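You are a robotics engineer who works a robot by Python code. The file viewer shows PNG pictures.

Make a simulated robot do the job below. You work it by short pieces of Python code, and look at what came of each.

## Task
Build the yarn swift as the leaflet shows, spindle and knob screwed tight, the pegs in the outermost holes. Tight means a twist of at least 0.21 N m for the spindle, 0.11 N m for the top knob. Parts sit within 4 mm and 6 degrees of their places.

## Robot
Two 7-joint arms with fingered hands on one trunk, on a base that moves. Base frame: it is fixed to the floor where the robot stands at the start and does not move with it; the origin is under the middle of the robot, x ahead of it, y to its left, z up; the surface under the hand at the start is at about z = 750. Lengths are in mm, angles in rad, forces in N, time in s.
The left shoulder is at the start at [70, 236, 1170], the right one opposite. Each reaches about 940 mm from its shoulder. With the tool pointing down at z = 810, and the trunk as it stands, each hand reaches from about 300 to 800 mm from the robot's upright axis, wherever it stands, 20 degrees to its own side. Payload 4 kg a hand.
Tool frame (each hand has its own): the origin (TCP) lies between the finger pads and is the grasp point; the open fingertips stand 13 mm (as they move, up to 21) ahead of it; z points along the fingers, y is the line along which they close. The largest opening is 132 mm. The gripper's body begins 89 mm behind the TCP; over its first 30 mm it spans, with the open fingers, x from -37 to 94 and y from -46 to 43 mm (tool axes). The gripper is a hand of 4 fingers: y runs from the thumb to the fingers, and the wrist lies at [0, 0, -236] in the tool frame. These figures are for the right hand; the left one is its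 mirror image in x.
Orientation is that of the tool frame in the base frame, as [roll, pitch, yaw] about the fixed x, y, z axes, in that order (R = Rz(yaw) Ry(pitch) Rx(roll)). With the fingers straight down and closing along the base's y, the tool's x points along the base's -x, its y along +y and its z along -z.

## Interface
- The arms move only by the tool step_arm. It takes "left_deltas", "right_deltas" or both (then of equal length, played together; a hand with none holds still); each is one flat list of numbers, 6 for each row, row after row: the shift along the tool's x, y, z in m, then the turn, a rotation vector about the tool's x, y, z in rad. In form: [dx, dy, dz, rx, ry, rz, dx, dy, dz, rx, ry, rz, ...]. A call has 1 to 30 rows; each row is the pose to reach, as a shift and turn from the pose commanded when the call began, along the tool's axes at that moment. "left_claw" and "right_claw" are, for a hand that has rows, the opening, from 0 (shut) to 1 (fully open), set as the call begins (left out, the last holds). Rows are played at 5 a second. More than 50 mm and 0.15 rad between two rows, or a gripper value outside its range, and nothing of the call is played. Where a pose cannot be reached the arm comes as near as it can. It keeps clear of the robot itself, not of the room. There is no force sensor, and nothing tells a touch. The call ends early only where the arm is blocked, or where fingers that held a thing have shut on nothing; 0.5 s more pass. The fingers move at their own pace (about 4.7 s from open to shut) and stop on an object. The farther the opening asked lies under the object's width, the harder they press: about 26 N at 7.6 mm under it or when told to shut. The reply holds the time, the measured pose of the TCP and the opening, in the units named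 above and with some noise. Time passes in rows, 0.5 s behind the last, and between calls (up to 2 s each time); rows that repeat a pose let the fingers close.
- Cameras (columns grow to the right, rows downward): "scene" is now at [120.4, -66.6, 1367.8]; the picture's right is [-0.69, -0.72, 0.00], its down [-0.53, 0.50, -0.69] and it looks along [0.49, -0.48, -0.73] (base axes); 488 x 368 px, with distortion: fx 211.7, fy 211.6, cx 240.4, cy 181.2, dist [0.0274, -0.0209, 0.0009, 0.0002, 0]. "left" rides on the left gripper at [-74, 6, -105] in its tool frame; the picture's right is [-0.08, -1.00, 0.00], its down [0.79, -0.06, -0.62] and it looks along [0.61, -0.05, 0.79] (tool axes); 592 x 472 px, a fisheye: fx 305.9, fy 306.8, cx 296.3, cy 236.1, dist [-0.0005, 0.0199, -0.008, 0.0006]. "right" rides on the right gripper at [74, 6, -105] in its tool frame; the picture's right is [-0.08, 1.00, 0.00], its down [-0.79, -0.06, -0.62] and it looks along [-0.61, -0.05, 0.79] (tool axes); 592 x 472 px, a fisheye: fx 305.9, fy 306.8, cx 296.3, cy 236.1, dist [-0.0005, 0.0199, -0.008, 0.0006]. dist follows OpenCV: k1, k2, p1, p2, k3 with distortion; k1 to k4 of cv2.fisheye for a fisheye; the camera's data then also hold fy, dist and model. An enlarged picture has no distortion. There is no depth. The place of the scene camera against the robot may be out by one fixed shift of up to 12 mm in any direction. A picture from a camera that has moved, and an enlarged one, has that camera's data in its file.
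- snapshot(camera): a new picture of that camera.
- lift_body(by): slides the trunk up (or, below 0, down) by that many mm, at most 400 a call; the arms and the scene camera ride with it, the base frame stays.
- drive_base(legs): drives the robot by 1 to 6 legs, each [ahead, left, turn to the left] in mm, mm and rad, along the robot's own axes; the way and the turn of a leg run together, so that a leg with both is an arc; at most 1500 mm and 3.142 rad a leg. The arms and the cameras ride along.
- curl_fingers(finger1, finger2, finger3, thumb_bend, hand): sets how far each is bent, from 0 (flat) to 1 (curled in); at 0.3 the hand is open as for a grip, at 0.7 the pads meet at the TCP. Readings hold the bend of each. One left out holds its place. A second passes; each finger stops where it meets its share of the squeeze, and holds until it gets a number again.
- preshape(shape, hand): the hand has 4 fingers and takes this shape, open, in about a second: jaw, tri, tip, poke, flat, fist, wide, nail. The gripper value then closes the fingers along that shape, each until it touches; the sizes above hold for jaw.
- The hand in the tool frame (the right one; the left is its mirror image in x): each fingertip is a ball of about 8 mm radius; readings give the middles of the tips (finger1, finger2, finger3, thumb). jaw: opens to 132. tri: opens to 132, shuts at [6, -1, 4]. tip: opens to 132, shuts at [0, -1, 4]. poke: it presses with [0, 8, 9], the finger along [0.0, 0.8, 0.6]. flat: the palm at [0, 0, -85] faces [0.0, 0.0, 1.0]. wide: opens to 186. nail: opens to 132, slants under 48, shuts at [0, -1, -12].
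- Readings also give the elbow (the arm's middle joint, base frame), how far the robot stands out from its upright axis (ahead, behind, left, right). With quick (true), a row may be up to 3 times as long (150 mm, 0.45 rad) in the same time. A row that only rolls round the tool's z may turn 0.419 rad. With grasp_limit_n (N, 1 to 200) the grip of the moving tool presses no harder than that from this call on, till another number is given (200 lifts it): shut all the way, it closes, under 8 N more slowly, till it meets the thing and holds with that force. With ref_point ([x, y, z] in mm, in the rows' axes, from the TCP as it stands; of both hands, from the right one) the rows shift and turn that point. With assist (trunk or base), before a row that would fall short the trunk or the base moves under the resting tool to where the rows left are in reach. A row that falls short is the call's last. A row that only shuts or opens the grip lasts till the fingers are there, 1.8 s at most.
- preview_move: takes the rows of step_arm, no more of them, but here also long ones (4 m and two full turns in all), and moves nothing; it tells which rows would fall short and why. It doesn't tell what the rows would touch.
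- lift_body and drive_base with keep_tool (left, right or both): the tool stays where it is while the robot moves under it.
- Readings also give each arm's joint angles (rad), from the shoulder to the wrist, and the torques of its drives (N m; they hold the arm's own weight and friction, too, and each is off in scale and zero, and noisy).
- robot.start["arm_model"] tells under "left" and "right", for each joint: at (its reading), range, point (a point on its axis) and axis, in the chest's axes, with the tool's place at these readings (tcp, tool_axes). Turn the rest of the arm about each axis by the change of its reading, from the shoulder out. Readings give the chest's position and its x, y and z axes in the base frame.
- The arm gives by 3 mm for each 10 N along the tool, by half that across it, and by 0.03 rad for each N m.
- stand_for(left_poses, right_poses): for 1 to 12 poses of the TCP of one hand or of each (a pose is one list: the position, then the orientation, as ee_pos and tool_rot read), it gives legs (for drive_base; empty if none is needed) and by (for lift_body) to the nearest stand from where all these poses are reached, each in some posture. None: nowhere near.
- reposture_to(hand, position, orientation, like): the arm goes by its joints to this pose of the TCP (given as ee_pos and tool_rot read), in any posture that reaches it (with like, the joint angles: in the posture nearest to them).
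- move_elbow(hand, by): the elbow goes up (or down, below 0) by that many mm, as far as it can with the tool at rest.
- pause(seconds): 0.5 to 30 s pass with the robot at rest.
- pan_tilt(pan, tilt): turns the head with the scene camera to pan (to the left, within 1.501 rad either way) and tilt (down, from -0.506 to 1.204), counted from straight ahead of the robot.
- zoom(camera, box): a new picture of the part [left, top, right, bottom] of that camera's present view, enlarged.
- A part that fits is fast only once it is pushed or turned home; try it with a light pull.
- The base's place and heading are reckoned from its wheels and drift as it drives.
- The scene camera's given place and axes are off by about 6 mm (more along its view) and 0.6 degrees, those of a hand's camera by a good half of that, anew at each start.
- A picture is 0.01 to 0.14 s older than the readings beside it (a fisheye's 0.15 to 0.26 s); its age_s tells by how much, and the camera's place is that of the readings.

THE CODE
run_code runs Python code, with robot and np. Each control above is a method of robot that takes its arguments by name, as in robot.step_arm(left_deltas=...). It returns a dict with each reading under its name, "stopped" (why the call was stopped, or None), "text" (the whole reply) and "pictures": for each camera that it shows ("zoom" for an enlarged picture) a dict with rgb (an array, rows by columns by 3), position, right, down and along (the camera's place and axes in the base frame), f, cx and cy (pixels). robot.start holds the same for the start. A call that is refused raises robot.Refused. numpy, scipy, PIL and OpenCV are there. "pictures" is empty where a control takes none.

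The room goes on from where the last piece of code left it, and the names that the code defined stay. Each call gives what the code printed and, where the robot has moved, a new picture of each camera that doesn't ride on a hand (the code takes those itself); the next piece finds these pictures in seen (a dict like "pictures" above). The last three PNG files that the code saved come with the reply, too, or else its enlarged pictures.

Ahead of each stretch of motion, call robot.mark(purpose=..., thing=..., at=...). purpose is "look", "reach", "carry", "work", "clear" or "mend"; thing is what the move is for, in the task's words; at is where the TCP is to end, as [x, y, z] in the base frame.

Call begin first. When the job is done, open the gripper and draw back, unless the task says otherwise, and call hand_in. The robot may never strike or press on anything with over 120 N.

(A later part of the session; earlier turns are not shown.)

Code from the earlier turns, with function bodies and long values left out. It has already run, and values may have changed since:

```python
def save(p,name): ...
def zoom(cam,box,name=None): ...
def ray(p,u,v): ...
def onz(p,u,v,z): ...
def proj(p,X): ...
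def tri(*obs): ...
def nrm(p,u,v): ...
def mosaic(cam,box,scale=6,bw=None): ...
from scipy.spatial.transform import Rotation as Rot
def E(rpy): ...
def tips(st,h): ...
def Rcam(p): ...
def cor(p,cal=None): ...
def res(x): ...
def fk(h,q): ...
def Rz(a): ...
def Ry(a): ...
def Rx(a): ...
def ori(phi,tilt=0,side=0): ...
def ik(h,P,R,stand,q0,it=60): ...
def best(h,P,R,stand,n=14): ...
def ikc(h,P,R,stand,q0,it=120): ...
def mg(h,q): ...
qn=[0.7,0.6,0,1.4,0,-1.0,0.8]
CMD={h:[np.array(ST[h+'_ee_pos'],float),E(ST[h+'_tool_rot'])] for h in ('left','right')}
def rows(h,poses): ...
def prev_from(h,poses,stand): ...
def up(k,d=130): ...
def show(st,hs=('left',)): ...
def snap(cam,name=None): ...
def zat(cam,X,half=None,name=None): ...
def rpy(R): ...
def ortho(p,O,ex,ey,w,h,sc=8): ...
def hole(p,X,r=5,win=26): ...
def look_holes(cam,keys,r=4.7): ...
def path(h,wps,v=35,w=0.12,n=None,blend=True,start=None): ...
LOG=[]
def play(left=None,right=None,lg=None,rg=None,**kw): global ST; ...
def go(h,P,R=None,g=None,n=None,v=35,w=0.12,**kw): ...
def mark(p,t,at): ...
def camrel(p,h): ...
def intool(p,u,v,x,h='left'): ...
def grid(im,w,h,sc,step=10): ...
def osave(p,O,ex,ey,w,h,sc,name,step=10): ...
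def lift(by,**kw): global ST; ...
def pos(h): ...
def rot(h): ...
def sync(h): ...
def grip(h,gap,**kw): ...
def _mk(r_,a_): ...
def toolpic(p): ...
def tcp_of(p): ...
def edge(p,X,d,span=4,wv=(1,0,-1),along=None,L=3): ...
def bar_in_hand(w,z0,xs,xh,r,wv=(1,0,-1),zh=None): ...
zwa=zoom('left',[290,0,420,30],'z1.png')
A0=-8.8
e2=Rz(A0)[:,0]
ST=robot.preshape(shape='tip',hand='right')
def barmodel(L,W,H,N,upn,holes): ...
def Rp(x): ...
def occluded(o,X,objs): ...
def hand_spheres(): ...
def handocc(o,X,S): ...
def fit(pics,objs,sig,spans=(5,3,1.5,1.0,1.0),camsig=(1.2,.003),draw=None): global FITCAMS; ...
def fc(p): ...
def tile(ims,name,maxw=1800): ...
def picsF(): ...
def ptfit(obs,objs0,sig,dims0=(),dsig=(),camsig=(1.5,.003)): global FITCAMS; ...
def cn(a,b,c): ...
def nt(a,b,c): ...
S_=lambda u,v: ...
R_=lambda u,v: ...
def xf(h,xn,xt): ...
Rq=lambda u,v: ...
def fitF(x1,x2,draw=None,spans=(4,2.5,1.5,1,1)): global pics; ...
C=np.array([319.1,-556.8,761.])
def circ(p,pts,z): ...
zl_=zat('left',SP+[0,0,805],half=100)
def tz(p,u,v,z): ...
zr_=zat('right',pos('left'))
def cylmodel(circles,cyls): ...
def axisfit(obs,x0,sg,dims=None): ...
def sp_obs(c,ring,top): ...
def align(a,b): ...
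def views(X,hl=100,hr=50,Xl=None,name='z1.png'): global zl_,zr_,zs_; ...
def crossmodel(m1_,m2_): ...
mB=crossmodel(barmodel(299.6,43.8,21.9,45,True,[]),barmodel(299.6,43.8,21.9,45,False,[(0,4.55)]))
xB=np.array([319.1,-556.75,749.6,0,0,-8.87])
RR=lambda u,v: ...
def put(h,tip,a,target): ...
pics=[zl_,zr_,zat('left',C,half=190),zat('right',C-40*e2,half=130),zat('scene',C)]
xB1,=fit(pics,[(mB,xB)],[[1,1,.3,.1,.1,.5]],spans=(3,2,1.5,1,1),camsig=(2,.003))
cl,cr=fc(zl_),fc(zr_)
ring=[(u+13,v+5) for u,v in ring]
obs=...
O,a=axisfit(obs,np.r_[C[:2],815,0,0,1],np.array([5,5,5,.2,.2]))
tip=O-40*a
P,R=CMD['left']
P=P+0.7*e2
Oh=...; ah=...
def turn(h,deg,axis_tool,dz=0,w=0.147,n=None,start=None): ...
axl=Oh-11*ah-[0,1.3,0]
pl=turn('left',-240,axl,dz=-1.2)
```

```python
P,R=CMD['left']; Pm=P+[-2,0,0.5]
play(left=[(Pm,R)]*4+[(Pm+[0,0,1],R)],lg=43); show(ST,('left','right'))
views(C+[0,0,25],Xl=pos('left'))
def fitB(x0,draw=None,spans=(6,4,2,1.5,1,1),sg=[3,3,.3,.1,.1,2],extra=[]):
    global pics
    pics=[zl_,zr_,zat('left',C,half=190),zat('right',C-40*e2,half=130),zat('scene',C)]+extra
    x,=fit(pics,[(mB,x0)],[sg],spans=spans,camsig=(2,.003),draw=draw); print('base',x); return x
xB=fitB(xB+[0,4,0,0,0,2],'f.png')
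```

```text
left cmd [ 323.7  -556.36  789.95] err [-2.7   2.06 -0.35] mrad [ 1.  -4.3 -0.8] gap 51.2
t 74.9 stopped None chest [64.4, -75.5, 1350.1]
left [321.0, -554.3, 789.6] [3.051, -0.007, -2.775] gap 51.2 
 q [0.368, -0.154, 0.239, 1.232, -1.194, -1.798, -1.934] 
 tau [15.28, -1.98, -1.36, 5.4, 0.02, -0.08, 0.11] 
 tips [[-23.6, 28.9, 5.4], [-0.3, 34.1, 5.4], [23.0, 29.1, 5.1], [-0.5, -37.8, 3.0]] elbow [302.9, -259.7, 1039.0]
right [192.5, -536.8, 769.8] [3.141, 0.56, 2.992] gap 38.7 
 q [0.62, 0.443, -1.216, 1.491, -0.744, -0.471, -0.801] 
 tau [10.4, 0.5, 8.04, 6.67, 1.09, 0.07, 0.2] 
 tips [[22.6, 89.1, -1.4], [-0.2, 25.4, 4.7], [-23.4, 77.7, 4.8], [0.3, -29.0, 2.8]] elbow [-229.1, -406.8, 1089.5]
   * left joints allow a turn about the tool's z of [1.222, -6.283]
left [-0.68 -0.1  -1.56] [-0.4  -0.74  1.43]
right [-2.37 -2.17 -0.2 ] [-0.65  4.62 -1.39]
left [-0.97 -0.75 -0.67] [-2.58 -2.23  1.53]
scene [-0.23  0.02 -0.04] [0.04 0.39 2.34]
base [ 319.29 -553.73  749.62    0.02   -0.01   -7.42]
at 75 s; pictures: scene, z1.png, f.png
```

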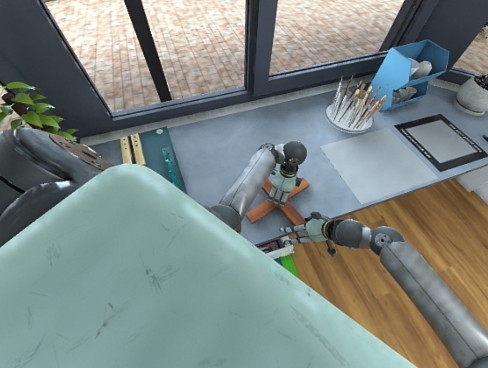

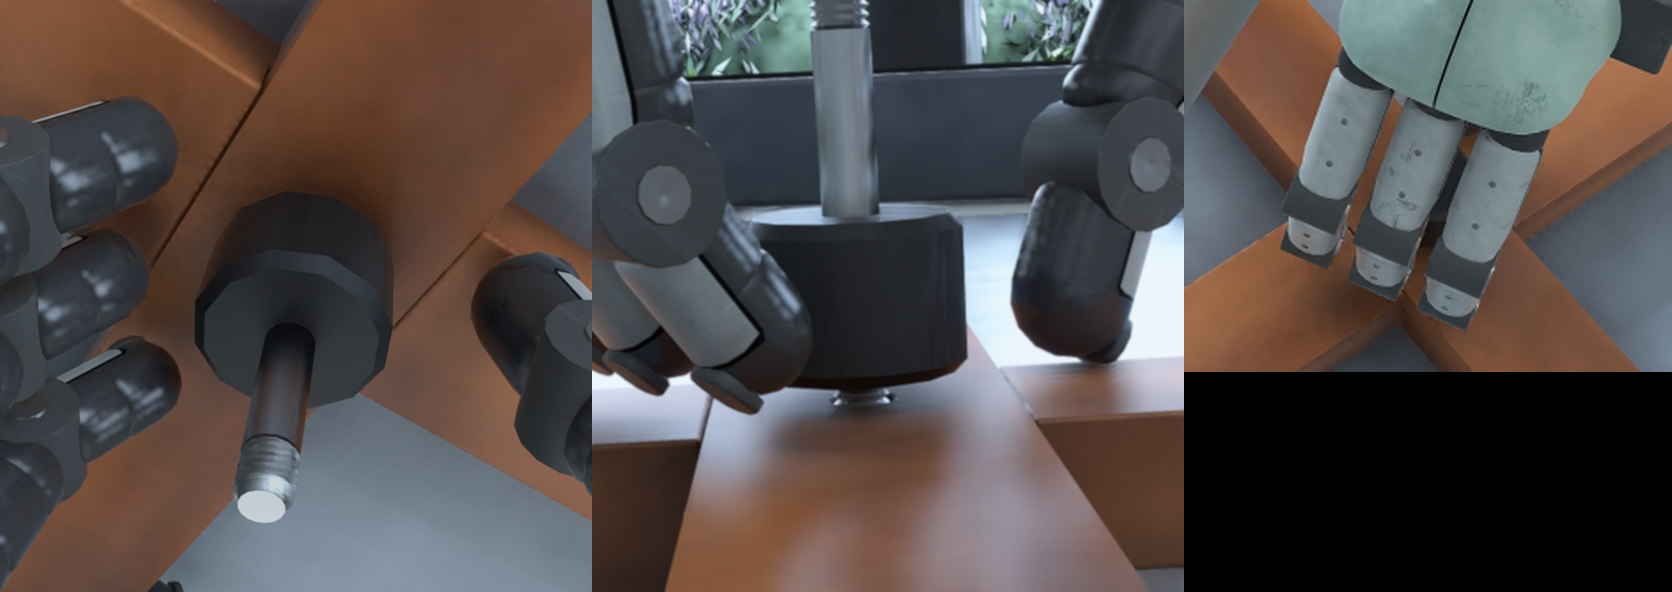

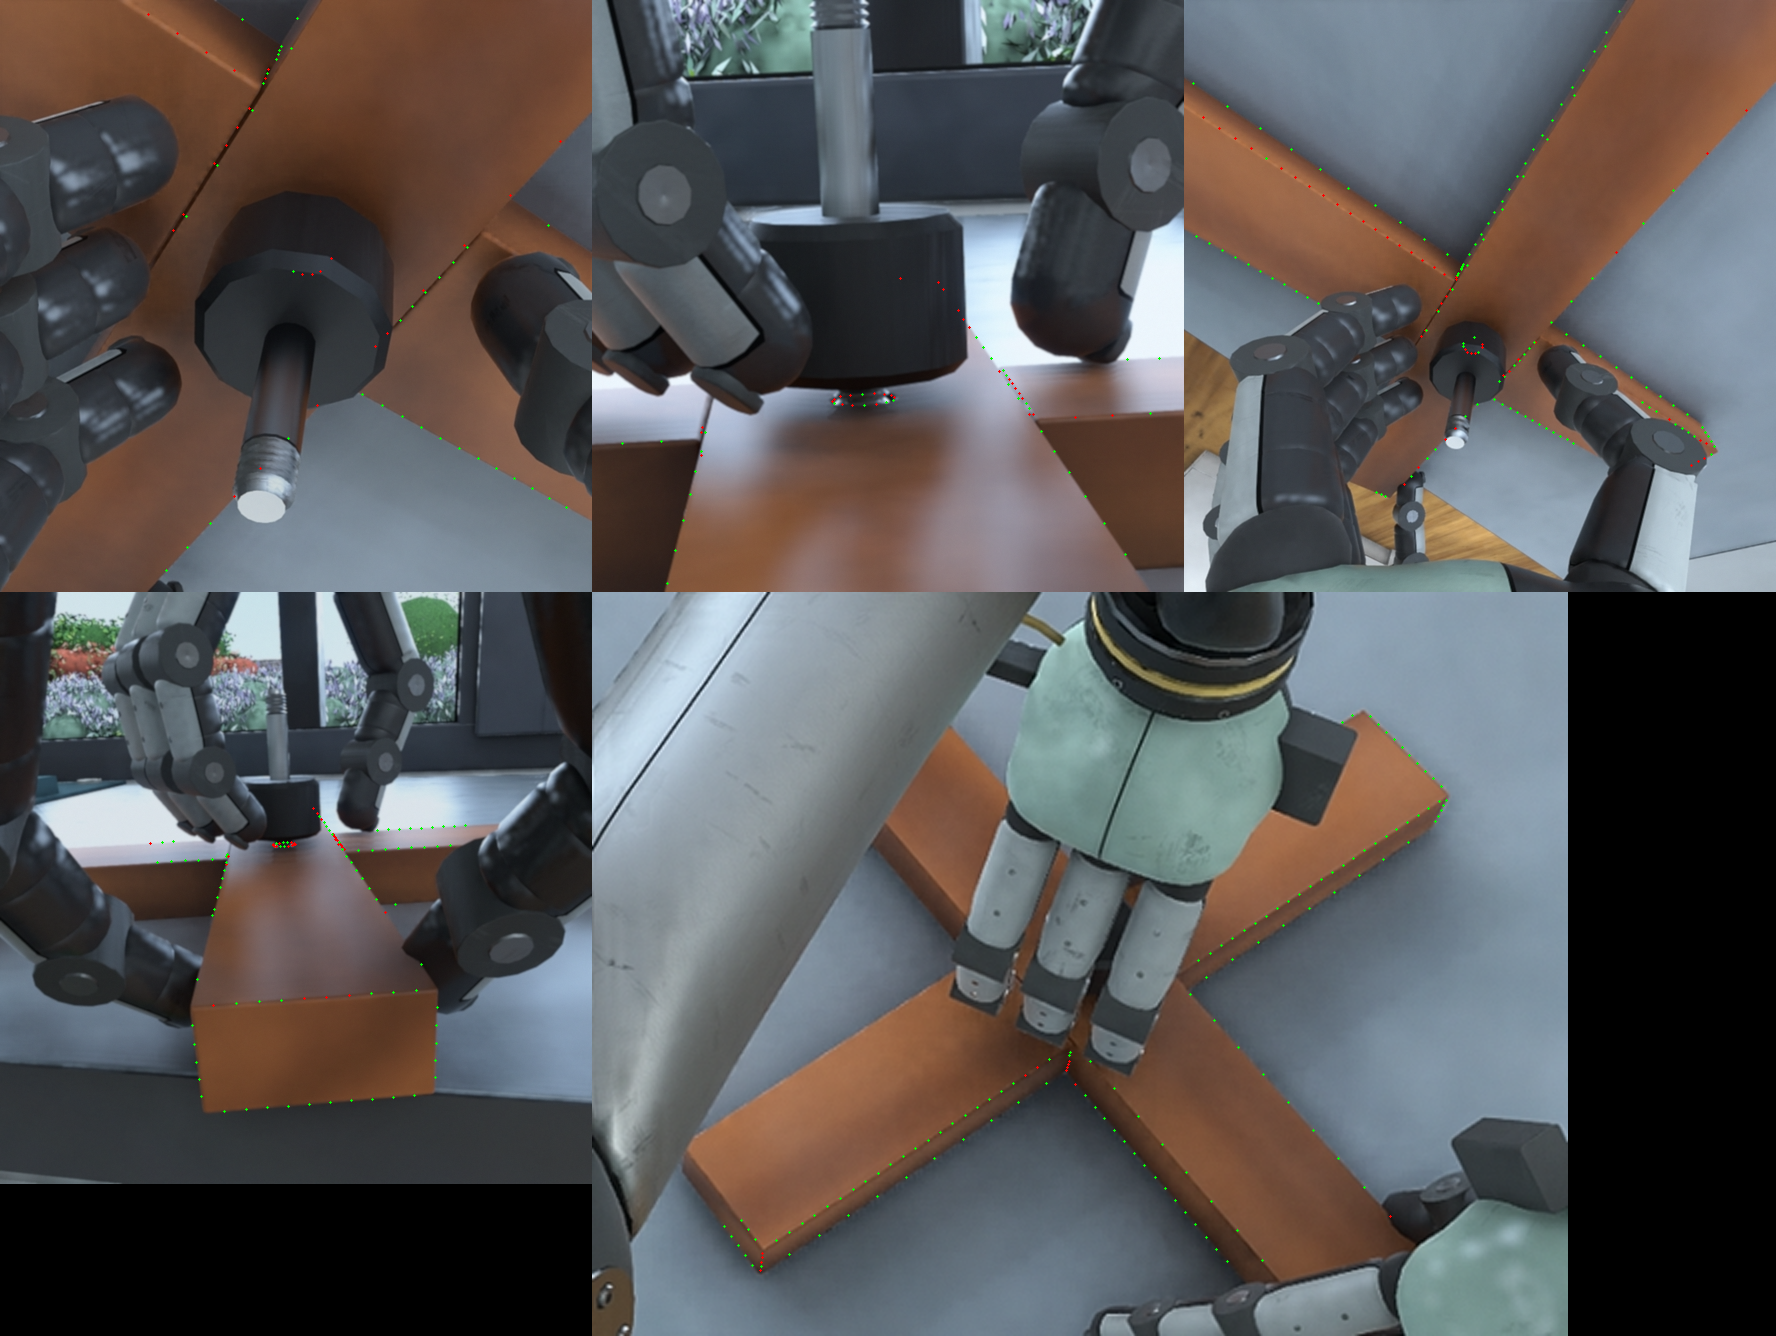

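```python
C=np.r_[xB[:2],761.]; A0=xB[5]; e2=Rz(A0)[:,0]; e1=Rz(A0)[:,1]
def hax(c,u,v,X=None):
    X=C if X is None else X
    o,d=ray(c,u,v); t=((X-o)[:2]@d[:2])/(d[:2]@d[:2]); return o+t*d
cr=cor(zr_); h0=hax(cr,*RR(864,399))[2]
print('hub top',hax(cr,*RR(851,213))[2]-h0,'thread start',hax(cr,*RR(841,29))[2]-h0,'chamfers',hax(cr,*RR(967,358))[2]-h0,hax(cr,*RR(962,225))[2]-h0)
def ok(**kw):
    t=robot.preview_move(**{h+'_deltas':rows(h,v[:30]) for h,v in kw.items()})['text']
    if 'every row is in reach' not in t: raise RuntimeError(t)
ST=robot.preshape(shape='tip',hand='left')
Pc=CMD['left'][0]+(np.r_[C[:2],790.]-pos('left'))
pl=path('left',[(Pc,ori(-339+15))],n=3)
pl+=turn('left',324,[0,0,0],w=0.40,start=pl[-1])
ok(left=pl); play(left=pl,lg=42); show(ST)
views(C+[0,0,25],Xl=pos('left'))
```

```text
hub top 26.057458500068606 thread start 50.02348735453245 chamfers 5.2922786188001965 23.802376447267307
Traceback (most recent call last):
  File "code53", line 15, in <module>
    ok(left=pl); play(left=pl,lg=42); show(ST)
    ~~^^^^^^^^^
  File "code53", line 10, in ok
    if 'every row is in reach' not in t: raise RuntimeError(t)
                                         ^^^^^^^^^^^^^^^^^^^^^
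RuntimeError: left hand would fall short: row 12, 13, 14, 15, 16 (row 12: joint 5, 7 at its end (1 is at the shoulder); short by 2.0 mm and 1.449 rad; another posture of the arm reaches the last pose; with assist the robot looks for a place from which the rows are in reach)
left fingertips at the last pose, as now bent (base frame): [[342.0, -452.0, 803.0], [319.0, -480.0, 787.0], [296.0, -454.0, 801.0], [319.0, -627.0, 788.0]]
at 76 s; pictures: scene
```

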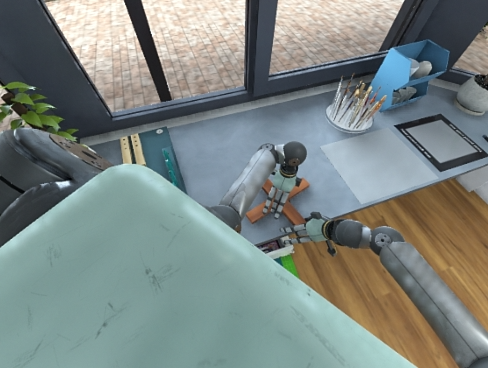

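```python
def rows(h,poses):
    P0_,R0_=CMD[h]; out=[]; last=np.zeros(3)
    for P,R in poses:
        rv=Rot.from_matrix(R0_.T@R).as_rotvec(); n=np.linalg.norm(rv)
        if n>1e-6: rv=min([rv/n*(n+2*np.pi*k) for k in (-1,0,1)],key=lambda c:np.linalg.norm(c-last))
        last=rv; out+=list(R0_.T@(np.array(P)-P0_)/1000)+list(rv)
    return [float(a) for a in out]
pa=path('left',[(Pc,ori(-339+15))],n=3)
ok(left=pa); play(left=pa,lg=42)
pl=turn('left',324,[0,0,0],w=0.40)
ok(left=pl); play(left=pl); show(ST)
views(C+[0,0,25],Xl=pos('left'))
```

```text
left cmd [ 320.19 -553.79  792.15] err [-1.69  2.59  0.45] mrad [-1.1  0.5  0.3] gap 80.9
left cmd [ 320.19 -553.79  792.15] err [-1.39  2.19  0.55] mrad [-2.6 -5.   2.6] gap 40.8
t 81.4 stopped None chest [65.0, -74.5, 1350.4]
left [318.8, -551.6, 792.7] [-3.139, 0.005, -3.139] gap 40.8 
 q [0.321, 0.002, -0.466, 1.339, 1.22, -1.726, 2.183] 
 tau [14.09, -3.33, 1.35, 5.54, -0.09, -0.13, -0.01] 
 tips [[-23.4, 102.0, -11.6], [0.1, 27.7, 5.1], [23.3, 102.4, -11.0], [0.6, -31.2, 3.8]] elbow [328.7, -234.7, 1029.4]
   * left joints allow a turn about the tool's z of [6.283, -0.873]
at 81 s; pictures: scene, z1.png
```

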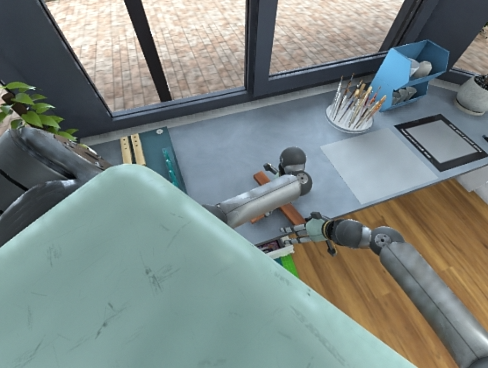

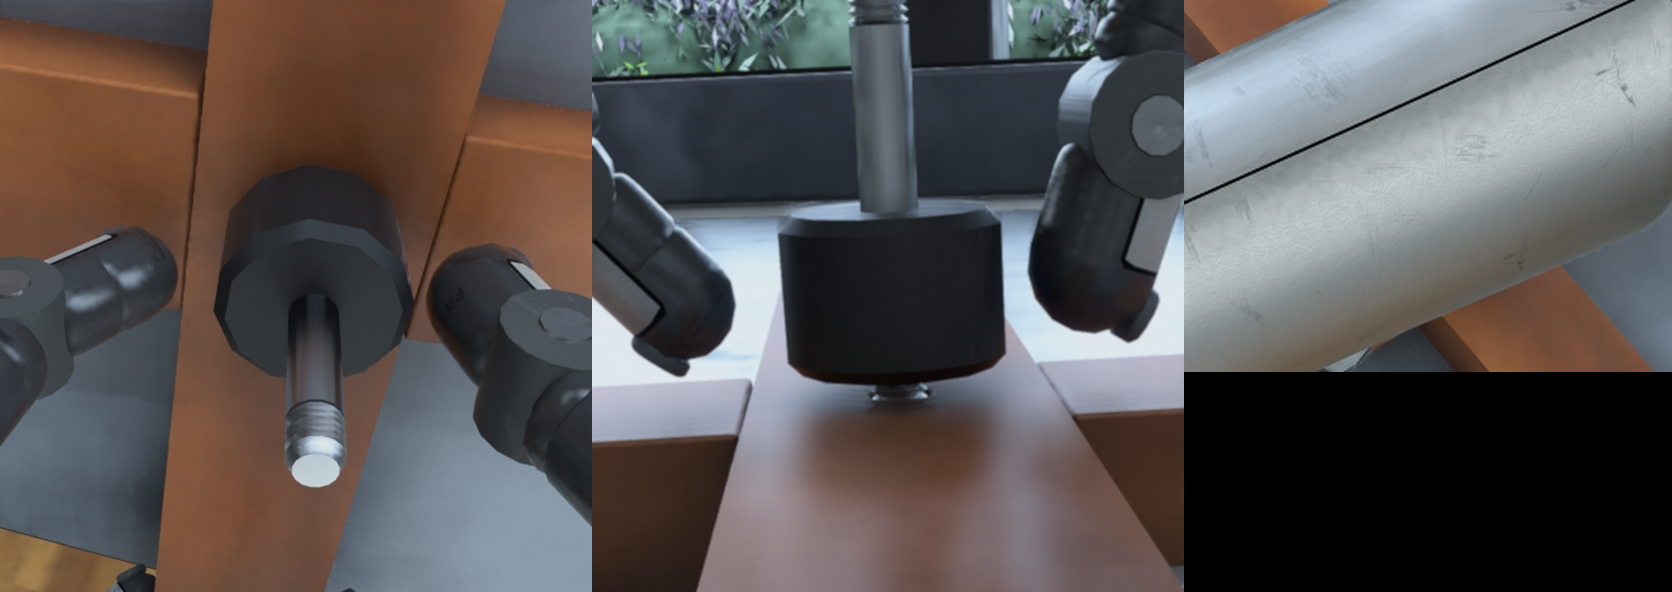

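```python
ringB=[(308,218),(361,232),(399,267),(412,310),(401,347),(371,371),(230,342),(214,302),(225,259),(260,228)]
Oh,ah=axisfit([(cor(toolpic(zl_)),u,v,'circ',-2.2,16.3,.3) for u,v in ringB]+[(cor(toolpic(zl_)),316,470.5,'pt',34,0,.15)],np.array([0,0,-5,0,0,-1.]),np.array([5,5,3,.02,.02]))
P,R=CMD['left']; d=R@[Oh[0]-0.8,Oh[1]-1.3,0]; print(d)
play(left=[(P+d-[0,0,1],R)]*2)
grip('left',0,grasp_limit_n=14); show(ST,('left','right'))
pl=turn('left',-350,[0,0,0],dz=-1.5,w=0.36)
ok(left=pl); play(left=pl); show(ST,('left','right'))
views(C+[0,0,25],Xl=pos('left'))
```

```text
O [ 1.3  -0.87 -2.6 ] axis [-0.012, 0.003, -1.0] rms 1.24
[-0.5  -2.17  0.  ]
left cmd [ 319.7  -555.96  791.15] err [-2.2  -0.14 -0.35] mrad [-2.6 -2.  -3.6] gap 40.8
left cmd [ 319.7  -555.96  791.15] err [-2.4  -0.24 -0.75] mrad [-2.6 -2.  -5.6] gap 25.9
t 83.6 stopped None chest [64.9, -74.8, 1350.3]
left [317.3, -556.2, 790.4] [-3.139, 0.002, 3.136] gap 25.9 
 q [0.325, -0.01, -0.456, 1.325, 1.211, -1.716, 2.176] 
 tau [14.24, -2.66, 1.18, 6.31, 0.06, -0.12, 0.05] 
 tips [[-23.4, 91.8, -2.9], [-0.6, 21.4, 5.0], [23.6, 89.2, -1.2], [0.4, -21.2, 3.0]] elbow [324.3, -238.2, 1027.9]
right [192.6, -536.7, 769.7] [3.141, 0.559, 2.988] gap 38.7 
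 q [0.618, 0.443, -1.216, 1.492, -0.742, -0.475, -0.799] 
 tau [10.58, 0.38, 7.55, 6.77, 0.95, 0.19, 0.02] 
 tips [[22.6, 89.1, -1.4], [-0.2, 25.4, 4.7], [-23.4, 77.7, 4.8], [0.3, -29.0, 2.8]] elbow [-229.1, -406.8, 1089.5]
   * left joints allow a turn about the tool's z of [6.283, -0.873]
left cmd [ 319.7  -555.96  789.65] err [-1.8  -0.74 -0.95] mrad [ 2.7 -0.5 -1.9] gap 25.6
t 87.6 stopped None chest [65.1, -74.9, 1350.7]
left [317.9, -556.7, 788.7] [3.139, 0.001, -2.969] gap 25.6 
 q [0.311, -0.103, 0.124, 1.318, -1.21, -1.71, -2.04] 
 tau [14.24, -1.38, -0.24, 5.99, -0.09, -0.49, 0.03] 
 tips [[-23.3, 78.3, 4.3], [-0.6, 21.4, 5.0], [23.6, 89.2, -1.2], [-0.1, -21.6, 4.2]] elbow [311.7, -239.6, 1027.7]
right [191.4, -537.9, 770.5] [3.14, 0.558, 2.99] gap 38.7 
 q [0.62, 0.443, -1.218, 1.491, -0.742, -0.473, -0.801] 
 tau [11.05, 0.29, 7.2, 6.69, 1.03, -0.08, 0.11] 
 tips [[22.6, 89.1, -1.4], [-0.2, 25.4, 4.7], [-23.4, 77.7, 4.8], [0.3, -29.0, 2.8]] elbow [-228.3, -406.3, 1090.2]
   * left joints allow a turn about the tool's z of [1.047, -6.283]
at 88 s; pictures: scene, z1.png
```

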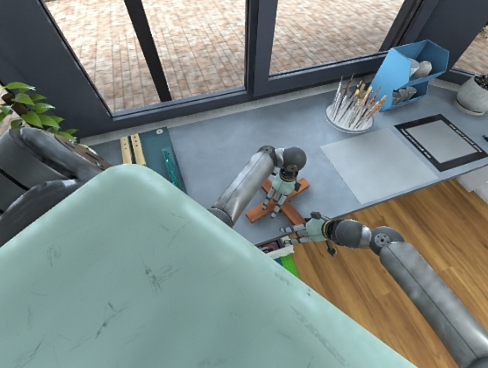

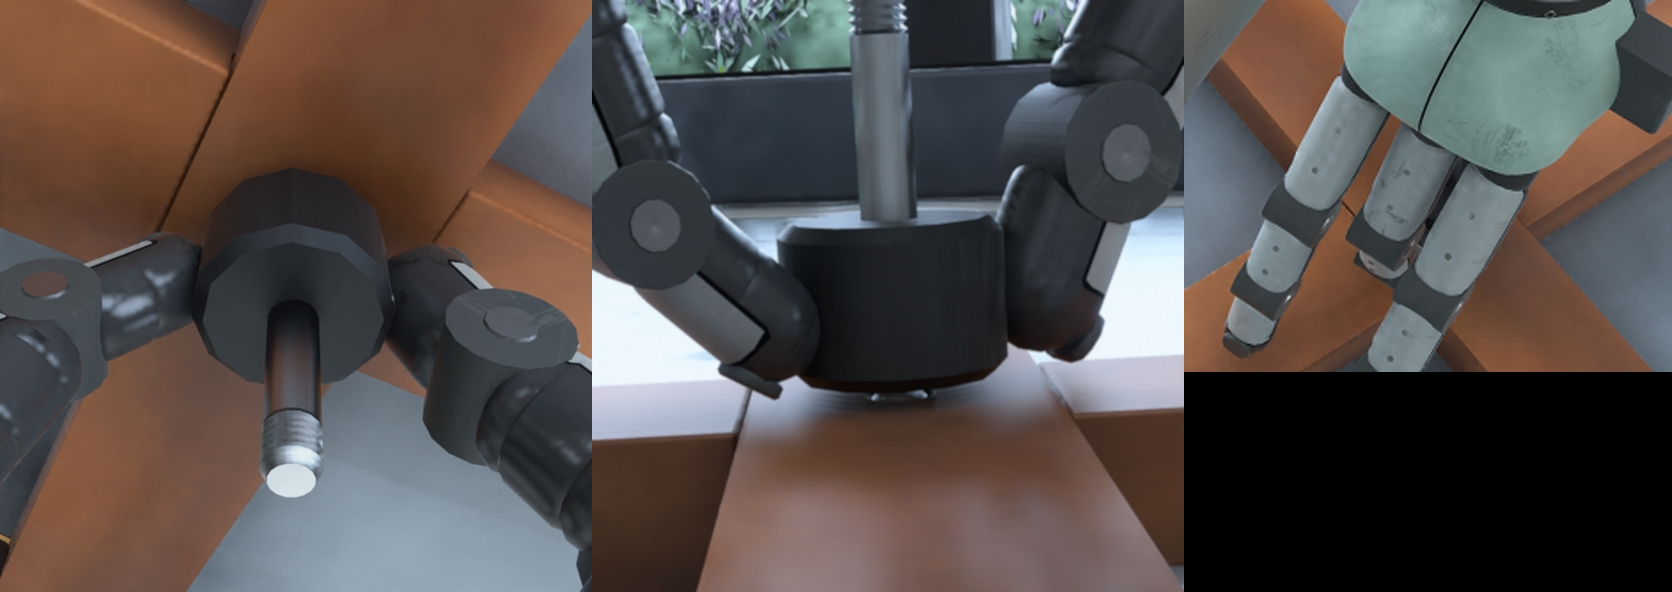

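```python
def brief(): print('  tau L',ST['left_joint torques'],'R',ST['right_joint torques'],'tips',ST['left_fingertips'][1],ST['left_fingertips'][3])
def rewind(deg,gap):
    grip('left',gap)
    pl=turn('left',deg,[0,0,0],w=0.40); ok(left=pl); play(left=pl)
def stroke(deg,dz,w=0.36):
    pl=turn('left',-deg,[0,0,0],dz=dz,w=w); ok(left=pl); play(left=pl); brief()
rewind(360,42); brief()
grip('left',0,grasp_limit_n=14); brief()
zl_a=zat('left',pos('left'),half=100)
stroke(360,-1.0)
views(C+[0,0,25],Xl=pos('left')); tile([zl_a['rgb'],zl_['rgb'],zr_['rgb'][::-1,::-1]],'z1.png')
```

```text
left cmd [ 319.7  -555.96  789.65] err [-1.3  -0.34 -0.75] mrad [ 0.9 -1.9  1.1] gap 40.7
left cmd [ 319.7  -555.96  789.65] err [-1.9  -0.24 -0.65] mrad [2.6 0.5 3.1] gap 40.7
  tau L [13.72, -3.94, 1.19, 5.82, -0.08, -0.3, 0.04] R [10.72, -0.38, 7.65, 6.0, 0.9, 0.22, 0.08] tips [-0.1, 29.4, 5.7] [-0.2, -31.4, 3.8]
left cmd [ 319.7  -555.96  789.65] err [-2.2  -0.34 -1.15] mrad [2.6 0.5 1.1] gap 26.1
  tau L [14.24, -3.2, 1.33, 6.14, 0.07, -0.18, 0.07] R [10.26, 0.22, 7.47, 7.05, 0.96, 0.22, 0.0] tips [0.4, 19.7, 4.5] [-0.4, -23.0, 2.9]
left cmd [ 319.7  -555.96  788.65] err [-1.5   0.16 -2.15] mrad [ 3.9 -1.3 -1.9] gap 25.9
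  tau L [14.58, -2.23, -0.32, 6.07, -0.12, -0.52, 0.08] R [10.64, -0.28, 7.45, 6.29, 1.0, 0.04, 0.1] tips [0.4, 19.7, 4.5] [-0.4, -23.0, 2.9]
at 99 s; pictures: scene, z1.png
```

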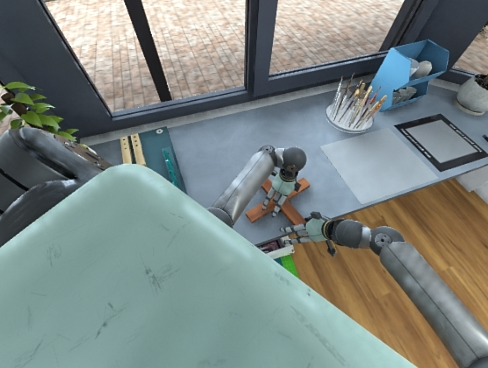

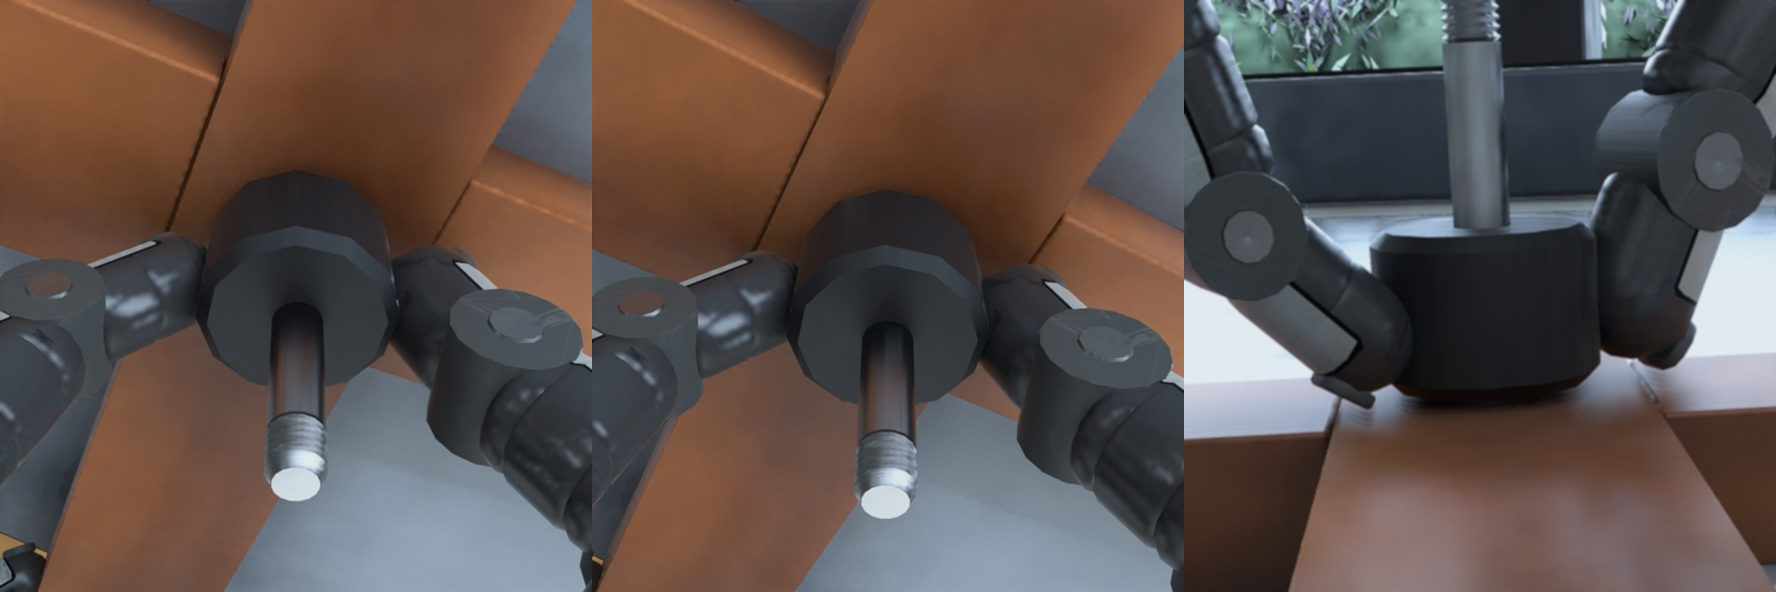

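```python
def rewind(deg,gap,dz=1.0):
    P,R=CMD['left']; play(left=[(P,R),(P,R),(P+[0,0,dz],R)],lg=gap)
    pl=turn('left',deg,[0,0,0],w=0.40); ok(left=pl); play(left=pl)
def lz(): 
    z=zoom('left',[195,135,395,335]); z['cam']='left'; z['st']=ST; return z
rewind(360,42); grip('left',0,grasp_limit_n=14); brief(); t0=ST['left_joint torques'][6]
zl_a=lz()
stroke(200,-0.6)
if abs(ST['left_joint torques'][6]-0.05)<0.15: stroke(160,-0.5)
zl_b=lz(); zr_=zat('right',C+[0,0,25]); tile([zl_a['rgb'],zl_b['rgb'],zr_['rgb'][::-1,::-1]],'z1.png')
```

```text
left cmd [ 319.7  -555.96  789.65] err [-2.3  -0.24  0.25] mrad [-1.2 -2.2  2.1] gap 41.0
left cmd [ 319.7  -555.96  789.65] err [-2.2  -0.14  0.65] mrad [-2.4  4.6  1.1] gap 41.0
left cmd [ 319.7  -555.96  789.65] err [-2.1  -0.04  0.35] mrad [-2.4  4.6 -0.9] gap 25.2
  tau L [13.91, -3.49, 1.52, 6.14, 0.0, -0.03, 0.02] R [10.51, 0.23, 7.53, 7.08, 0.88, 0.3, 0.05] tips [-0.1, 19.5, 5.5] [0.4, -23.9, 2.7]
left cmd [ 319.7  -555.96  789.05] err [ 0.4  -0.84  0.35] mrad [-3.7 -0.4 -3.5] gap 24.9
  tau L [10.91, -5.41, -1.16, 5.48, -0.33, -0.54, -0.02] R [11.18, -2.81, 7.94, 7.66, 1.43, 0.66, 0.0] tips [0.5, 20.4, 4.6] [-0.6, -22.2, 2.8]
left cmd [ 319.7  -555.96  788.55] err [-1.8  -0.04 -0.85] mrad [-4.9  1.2  0.1] gap 26.1
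  tau L [13.43, -2.47, -0.92, 6.0, -0.04, -0.03, 0.09] R [10.28, 0.25, 8.32, 7.03, 1.03, 0.22, 0.08] tips [-0.3, 20.3, 4.8] [-0.1, -23.5, 3.3]
at 111 s; pictures: scene, z1.png
```

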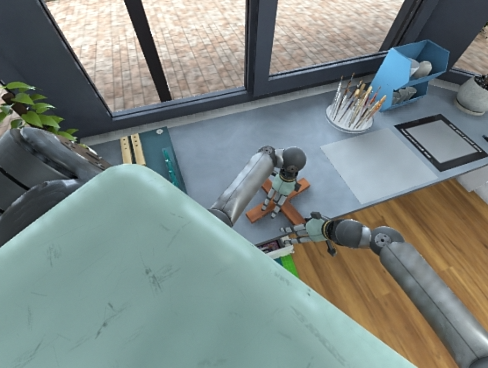

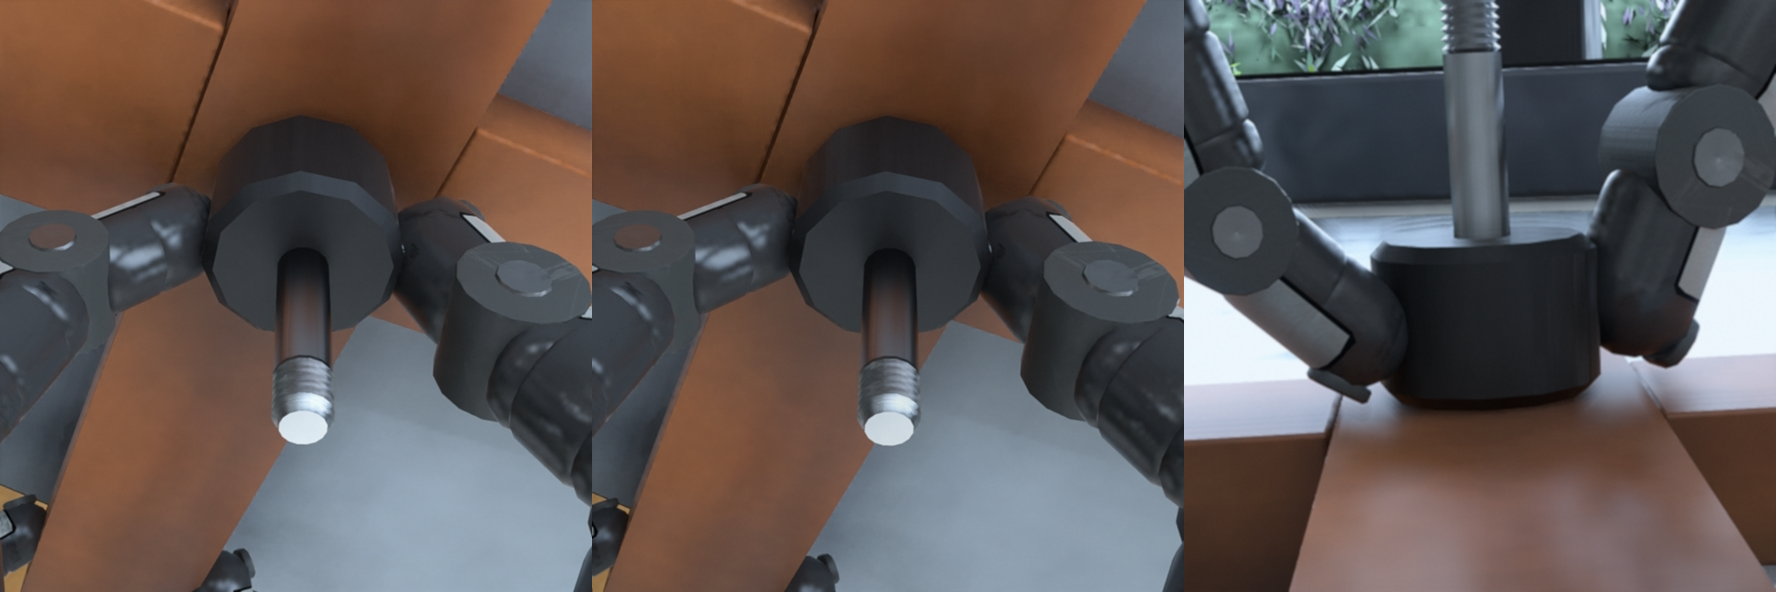

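```python
P,R=CMD['left']; play(left=[(P,R),(P,R),(P+[0,0,.3]-0.8*R[:,1],R)],lg=42)
pl=turn('left',315,[0,0,0],w=0.40); ok(left=pl); play(left=pl); brief()
grip('left',0,grasp_limit_n=14); brief()
ims=[lz()['rgb']]; tot=0
for k,dg in enumerate((60,45,45,45,45)):
    stroke(dg,-0.1,w=0.3); tot+=dg; ims.append(lz()['rgb'])
    if ST['left_joint torques'][6]<-0.07: break
zr_=zat('right',C+[0,0,25]); tile(ims[:1]+ims[1:][-4:]+[zr_['rgb'][::-1,::-1]],'z1.png'); print(tot); show(ST)
```

```text
left cmd [ 319.84 -556.75  788.85] err [-1.34 -0.45 -1.15] mrad [-4.5 -0.8  3.1] gap 41.5
left cmd [ 319.84 -556.75  788.85] err [-0.54  1.55 -0.25] mrad [-1.8  3.7  9.3] gap 41.5
  tau L [14.22, -3.79, 1.19, 5.7, -0.1, -0.23, 0.01] R [10.75, -0.17, 7.22, 6.94, 0.78, 0.26, 0.02] tips [0.0, 28.9, 4.7] [-0.3, -30.3, 4.1]
left cmd [ 319.84 -556.75  788.85] err [-0.64  1.35 -0.75] mrad [-2.9  2.1  2.3] gap 28.1
  tau L [14.63, -3.41, 0.79, 6.21, -0.01, -0.26, 0.1] R [10.43, 0.06, 7.41, 6.83, 0.99, 0.17, 0.14] tips [0.3, 21.2, 5.0] [0.6, -21.7, 3.6]
left cmd [ 319.84 -556.75  788.75] err [-1.64  0.95 -1.35] mrad [ 1.7 -3.8  0.5] gap 28.2
  tau L [12.93, -3.98, 0.14, 6.95, -0.01, -0.39, 0.05] R [10.45, -0.88, 7.97, 7.35, 1.1, 0.42, 0.01] tips [0.4, 21.2, 5.3] [0.6, -21.7, 3.6]
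left cmd [ 319.84 -556.75  788.65] err [-1.34  0.55 -1.35] mrad [-2.1 -3.1 -8.1] gap 28.2
  tau L [12.12, -4.9, -0.55, 7.03, -0.28, -0.59, 0.0] R [11.26, -1.78, 7.79, 7.99, 1.31, 0.54, -0.06] tips [0.4, 21.2, 5.3] [0.6, -21.7, 3.6]
left cmd [ 319.84 -556.75  788.55] err [ 0.36  0.25 -1.35] mrad [-4.1 -5.7 -1.7] gap 28.2
  tau L [12.13, -4.92, -0.4, 6.34, -0.32, -0.6, -0.08] R [11.5, -2.62, 8.06, 7.74, 1.46, 0.56, -0.14] tips [0.4, 21.2, 5.3] [0.6, -21.7, 3.6]
150
t 122.0 stopped None chest [64.9, -74.5, 1350.5]
left [320.2, -556.5, 787.2] [3.138, -0.006, -0.089] gap 28.2 
 q [0.187, -0.035, -0.168, 1.487, -0.009, -1.676, -0.099] 
 tau [12.13, -4.92, -0.4, 6.34, -0.32, -0.6, -0.08] 
 tips [[-23.2, 77.2, 3.6], [0.4, 21.2, 5.3], [22.8, 79.3, 4.1], [0.6, -21.7, 3.6]] elbow [319.3, -195.4, 1015.0]
   * left joints allow a turn about the tool's z of [4.014, -4.189]
at 122 s; pictures: scene, z1.png
```

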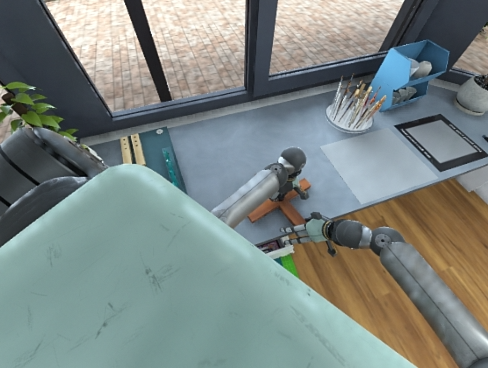

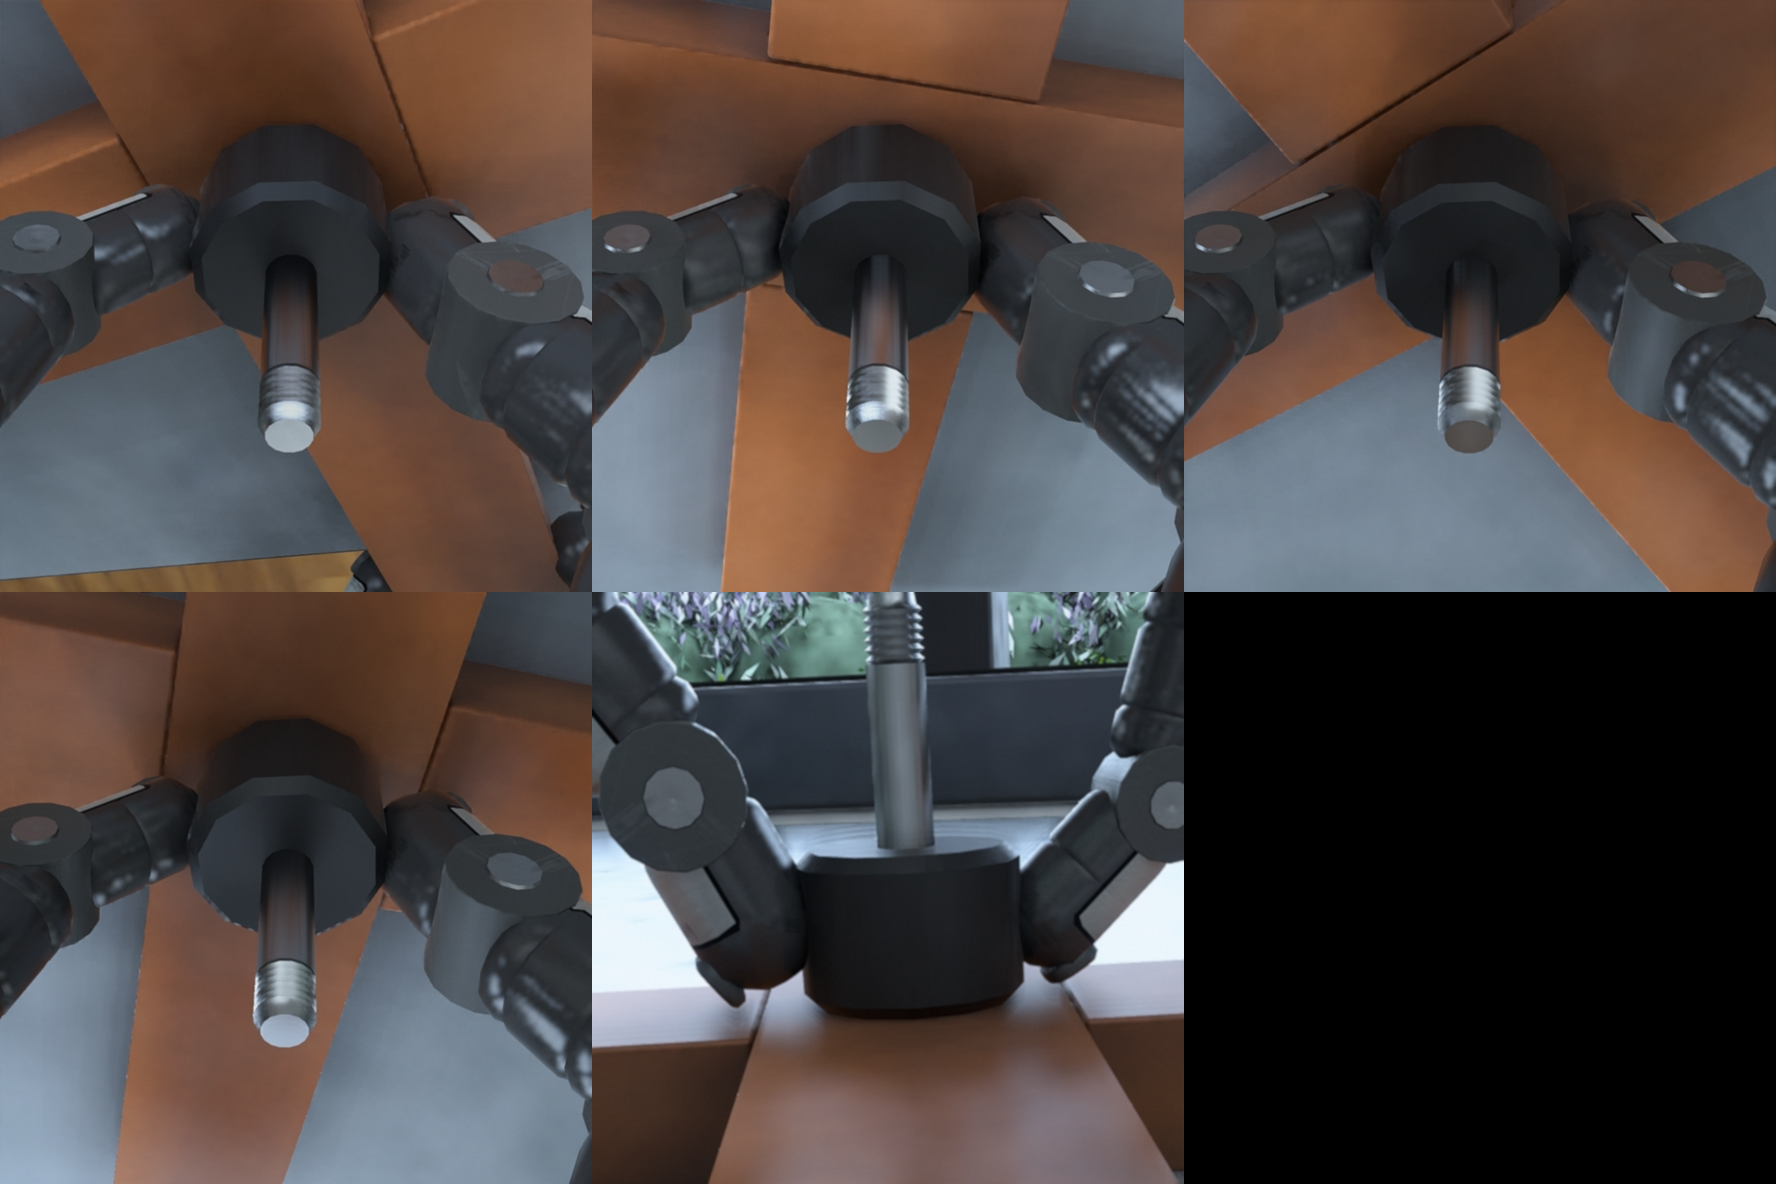

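```python
def jac(h,st):
    t,Rr_,pts,axs=fk(h,st[h+'_joint angles']); Rc=np.array(st['chest axes']).T
    return np.vstack([Rc@np.cross(axs,t-pts).T/1000,Rc@axs.T])
tauR0=np.mean([s_['right_joint torques'] for s_ in LOG if s_['left_finger_gap']>40 and s_['clock']>80],0); print(tauR0)
SD=np.array([.4,.4,.3,.35,.06,.06,.04])
def force(h,dtau,st=None,tq=0.3):
    J=jac(h,st or ST); A=np.vstack([J.T/SD[:,None],np.diag([.01]*3+[1/tq]*3)]); return np.linalg.lstsq(A,np.r_[dtau/SD,np.zeros(6)],rcond=None)[0]
Fr=force('right',np.array(ST['right_joint torques'])-tauR0); print('right hand exerts',Fr)
print('j7 free',np.mean([s_['left_joint torques'][6] for s_ in LOG if s_['left_finger_gap']>40]),np.std([s_['left_joint torques'][6] for s_ in LOG if s_['left_finger_gap']>40]))
d=np.r_[np.clip(Fr[:2]*0.4,-2.5,2.5),0]
pl=turn('left',-25,[1.5,0,0],n=4); pl=[(P+d*min(1,(i+1)/3),R) for i,(P,R) in enumerate(pl)]
play(left=pl); brief(); print(force('right',np.array(ST['right_joint torques'])-tauR0))
zr_=zat('right',C+[0,0,25]); tile([ims[-1],lz()['rgb'],zr_['rgb'][::-1,::-1]],'z1.png')
```

```text
[10.62  0.06  7.46  6.63  0.88  0.2   0.06]
right hand exerts [ 4.32 -0.75 -0.13 -0.15  0.25  0.11]
j7 free 0.05625 0.03295356581616017
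left cmd [ 321.76 -556.43  788.55] err [-1.56 -0.77 -0.95] mrad [-6.3  0.2  6.6] gap 28.4
  tau L [11.54, -3.88, -0.99, 6.71, -0.54, -0.55, -0.33] R [11.44, -1.03, 8.38, 7.58, 1.73, 0.34, 0.01] tips [0.4, 21.2, 5.3] [0.6, -21.7, 3.6]
[ 2.47 -1.05  0.06 -0.29 -0.08 -0.12]
at 123 s; pictures: scene, z1.png
```

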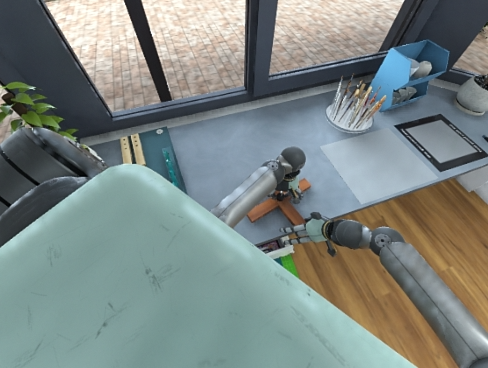

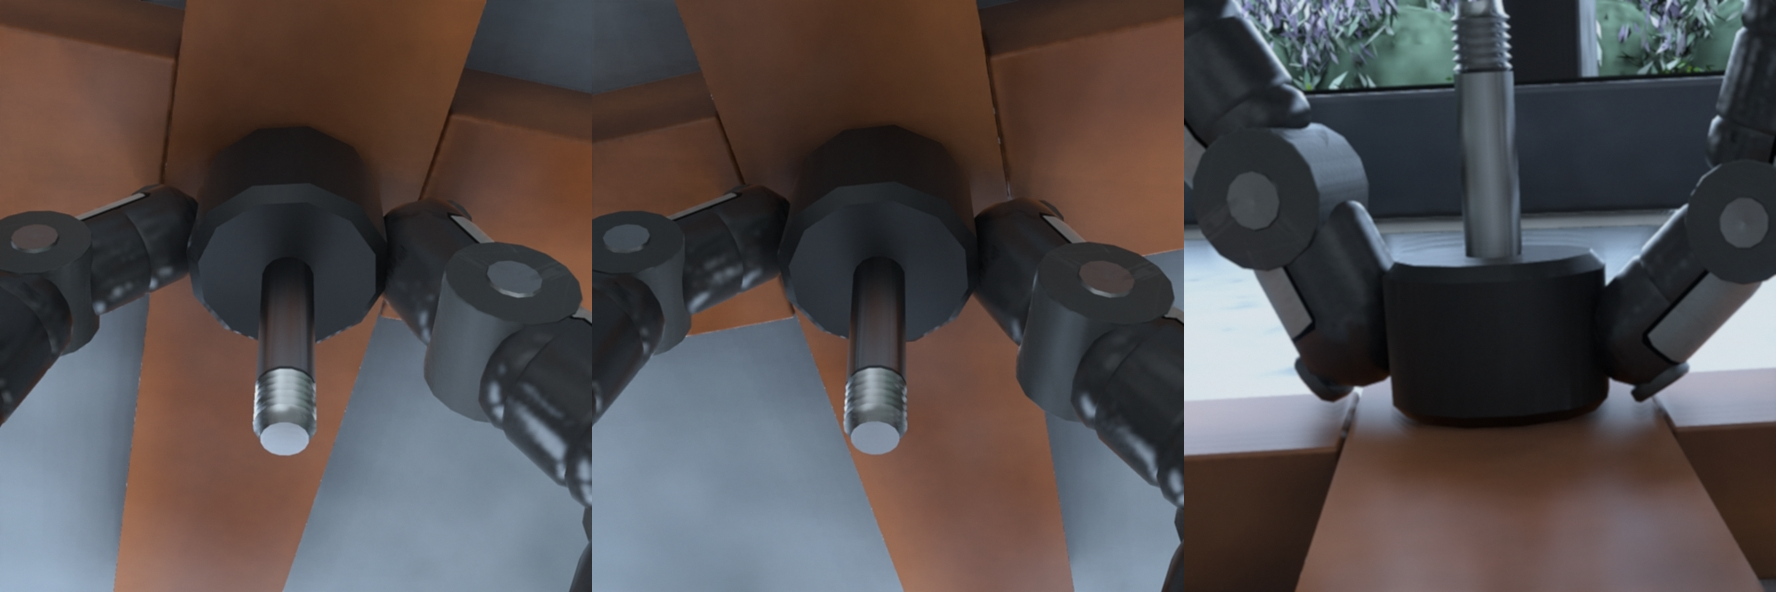

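```python
ST=robot.pause(seconds=0.5); brief()
cw=cor(zwa)
for z in (757,758): print(circ(cw,[(385,0),(425,8),(452,42),(461,95),(456,150),(440,195),(270,140),(280,90),(305,42),(345,10)],z),circ(cw,[(372,96),(394,120),(387,160),(338,140),(349,108)],z))
WS=np.array([985,-392,752.])
for dz in (60,30,0):
  for tl in (18,22,26):
    q,e,el=ikc('left',WS,ori(-24,tl),[66,-73,-79,dz],qn); print(dz,tl,round(e*300),q,el.round())
for tl in (20,23,26):
    seq=[(CMD['left'][0]+[0,0,70],CMD['left'][1]),(np.array([600,-500,950]),ori(-110,tl/2)),(WS+[0,0,160+50],ori(-24,tl)),(WS+[0,0,160-6],ori(-24,tl))]
    print(tl,robot.preview_move(left_deltas=rows('left',seq))['text'].split('\n')[0])
```

```text
tau L [11.67, -4.4, -0.8, 6.73, -0.47, -0.68, -0.3] R [11.6, -1.49, 8.88, 7.52, 1.64, 0.4, -0.14] tips [0.4, 21.2, 5.3] [0.6, -21.7, 3.6]
(array([ 980.47, -393.27,   16.35]), np.float64(0.2538501403026818)) (array([ 980.68, -393.62,    4.92]), np.float64(0.08425859350896027))
(array([ 980.38, -393.01,   16.29]), np.float64(0.2528711751546983)) (array([ 980.59, -393.36,    4.9 ]), np.float64(0.08393365287129372))
60 18 1 [ 0.86  0.83  0.56  0.18  0.   -0.98  1.57] [ 610. -225. 1105.]
60 22 0 [ 0.71  0.68  0.79  0.51  0.22 -1.05  1.3 ] [ 578. -229. 1049.]
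60 26 0 [ 0.6   0.62  0.83  0.68  0.16 -1.05  1.37] [ 560. -220. 1019.]
30 18 0 [ 0.83  0.73  0.73  0.43  0.34 -1.12  1.2 ] [ 592. -239. 1050.]
30 22 0 [ 0.68  0.66  0.78  0.66  0.24 -1.16  1.3 ] [ 572. -228. 1009.]
30 26 0 [ 0.59  0.6   0.82  0.79  0.19 -1.14  1.35] [ 556. -220.  985.]
0 18 0 [ 0.78  0.71  0.71  0.58  0.35 -1.24  1.21] [ 586. -237. 1008.]
0 22 0 [ 0.67  0.65  0.76  0.75  0.27 -1.25  1.29] [ 570. -228.  977.]
0 26 0 [ 0.59  0.6   0.8   0.87  0.21 -1.23  1.33] [ 556. -220.  955.]
20 every row is in reach
23 every row is in reach
26 every row is in reach
at 124 s; pictures: scene
```

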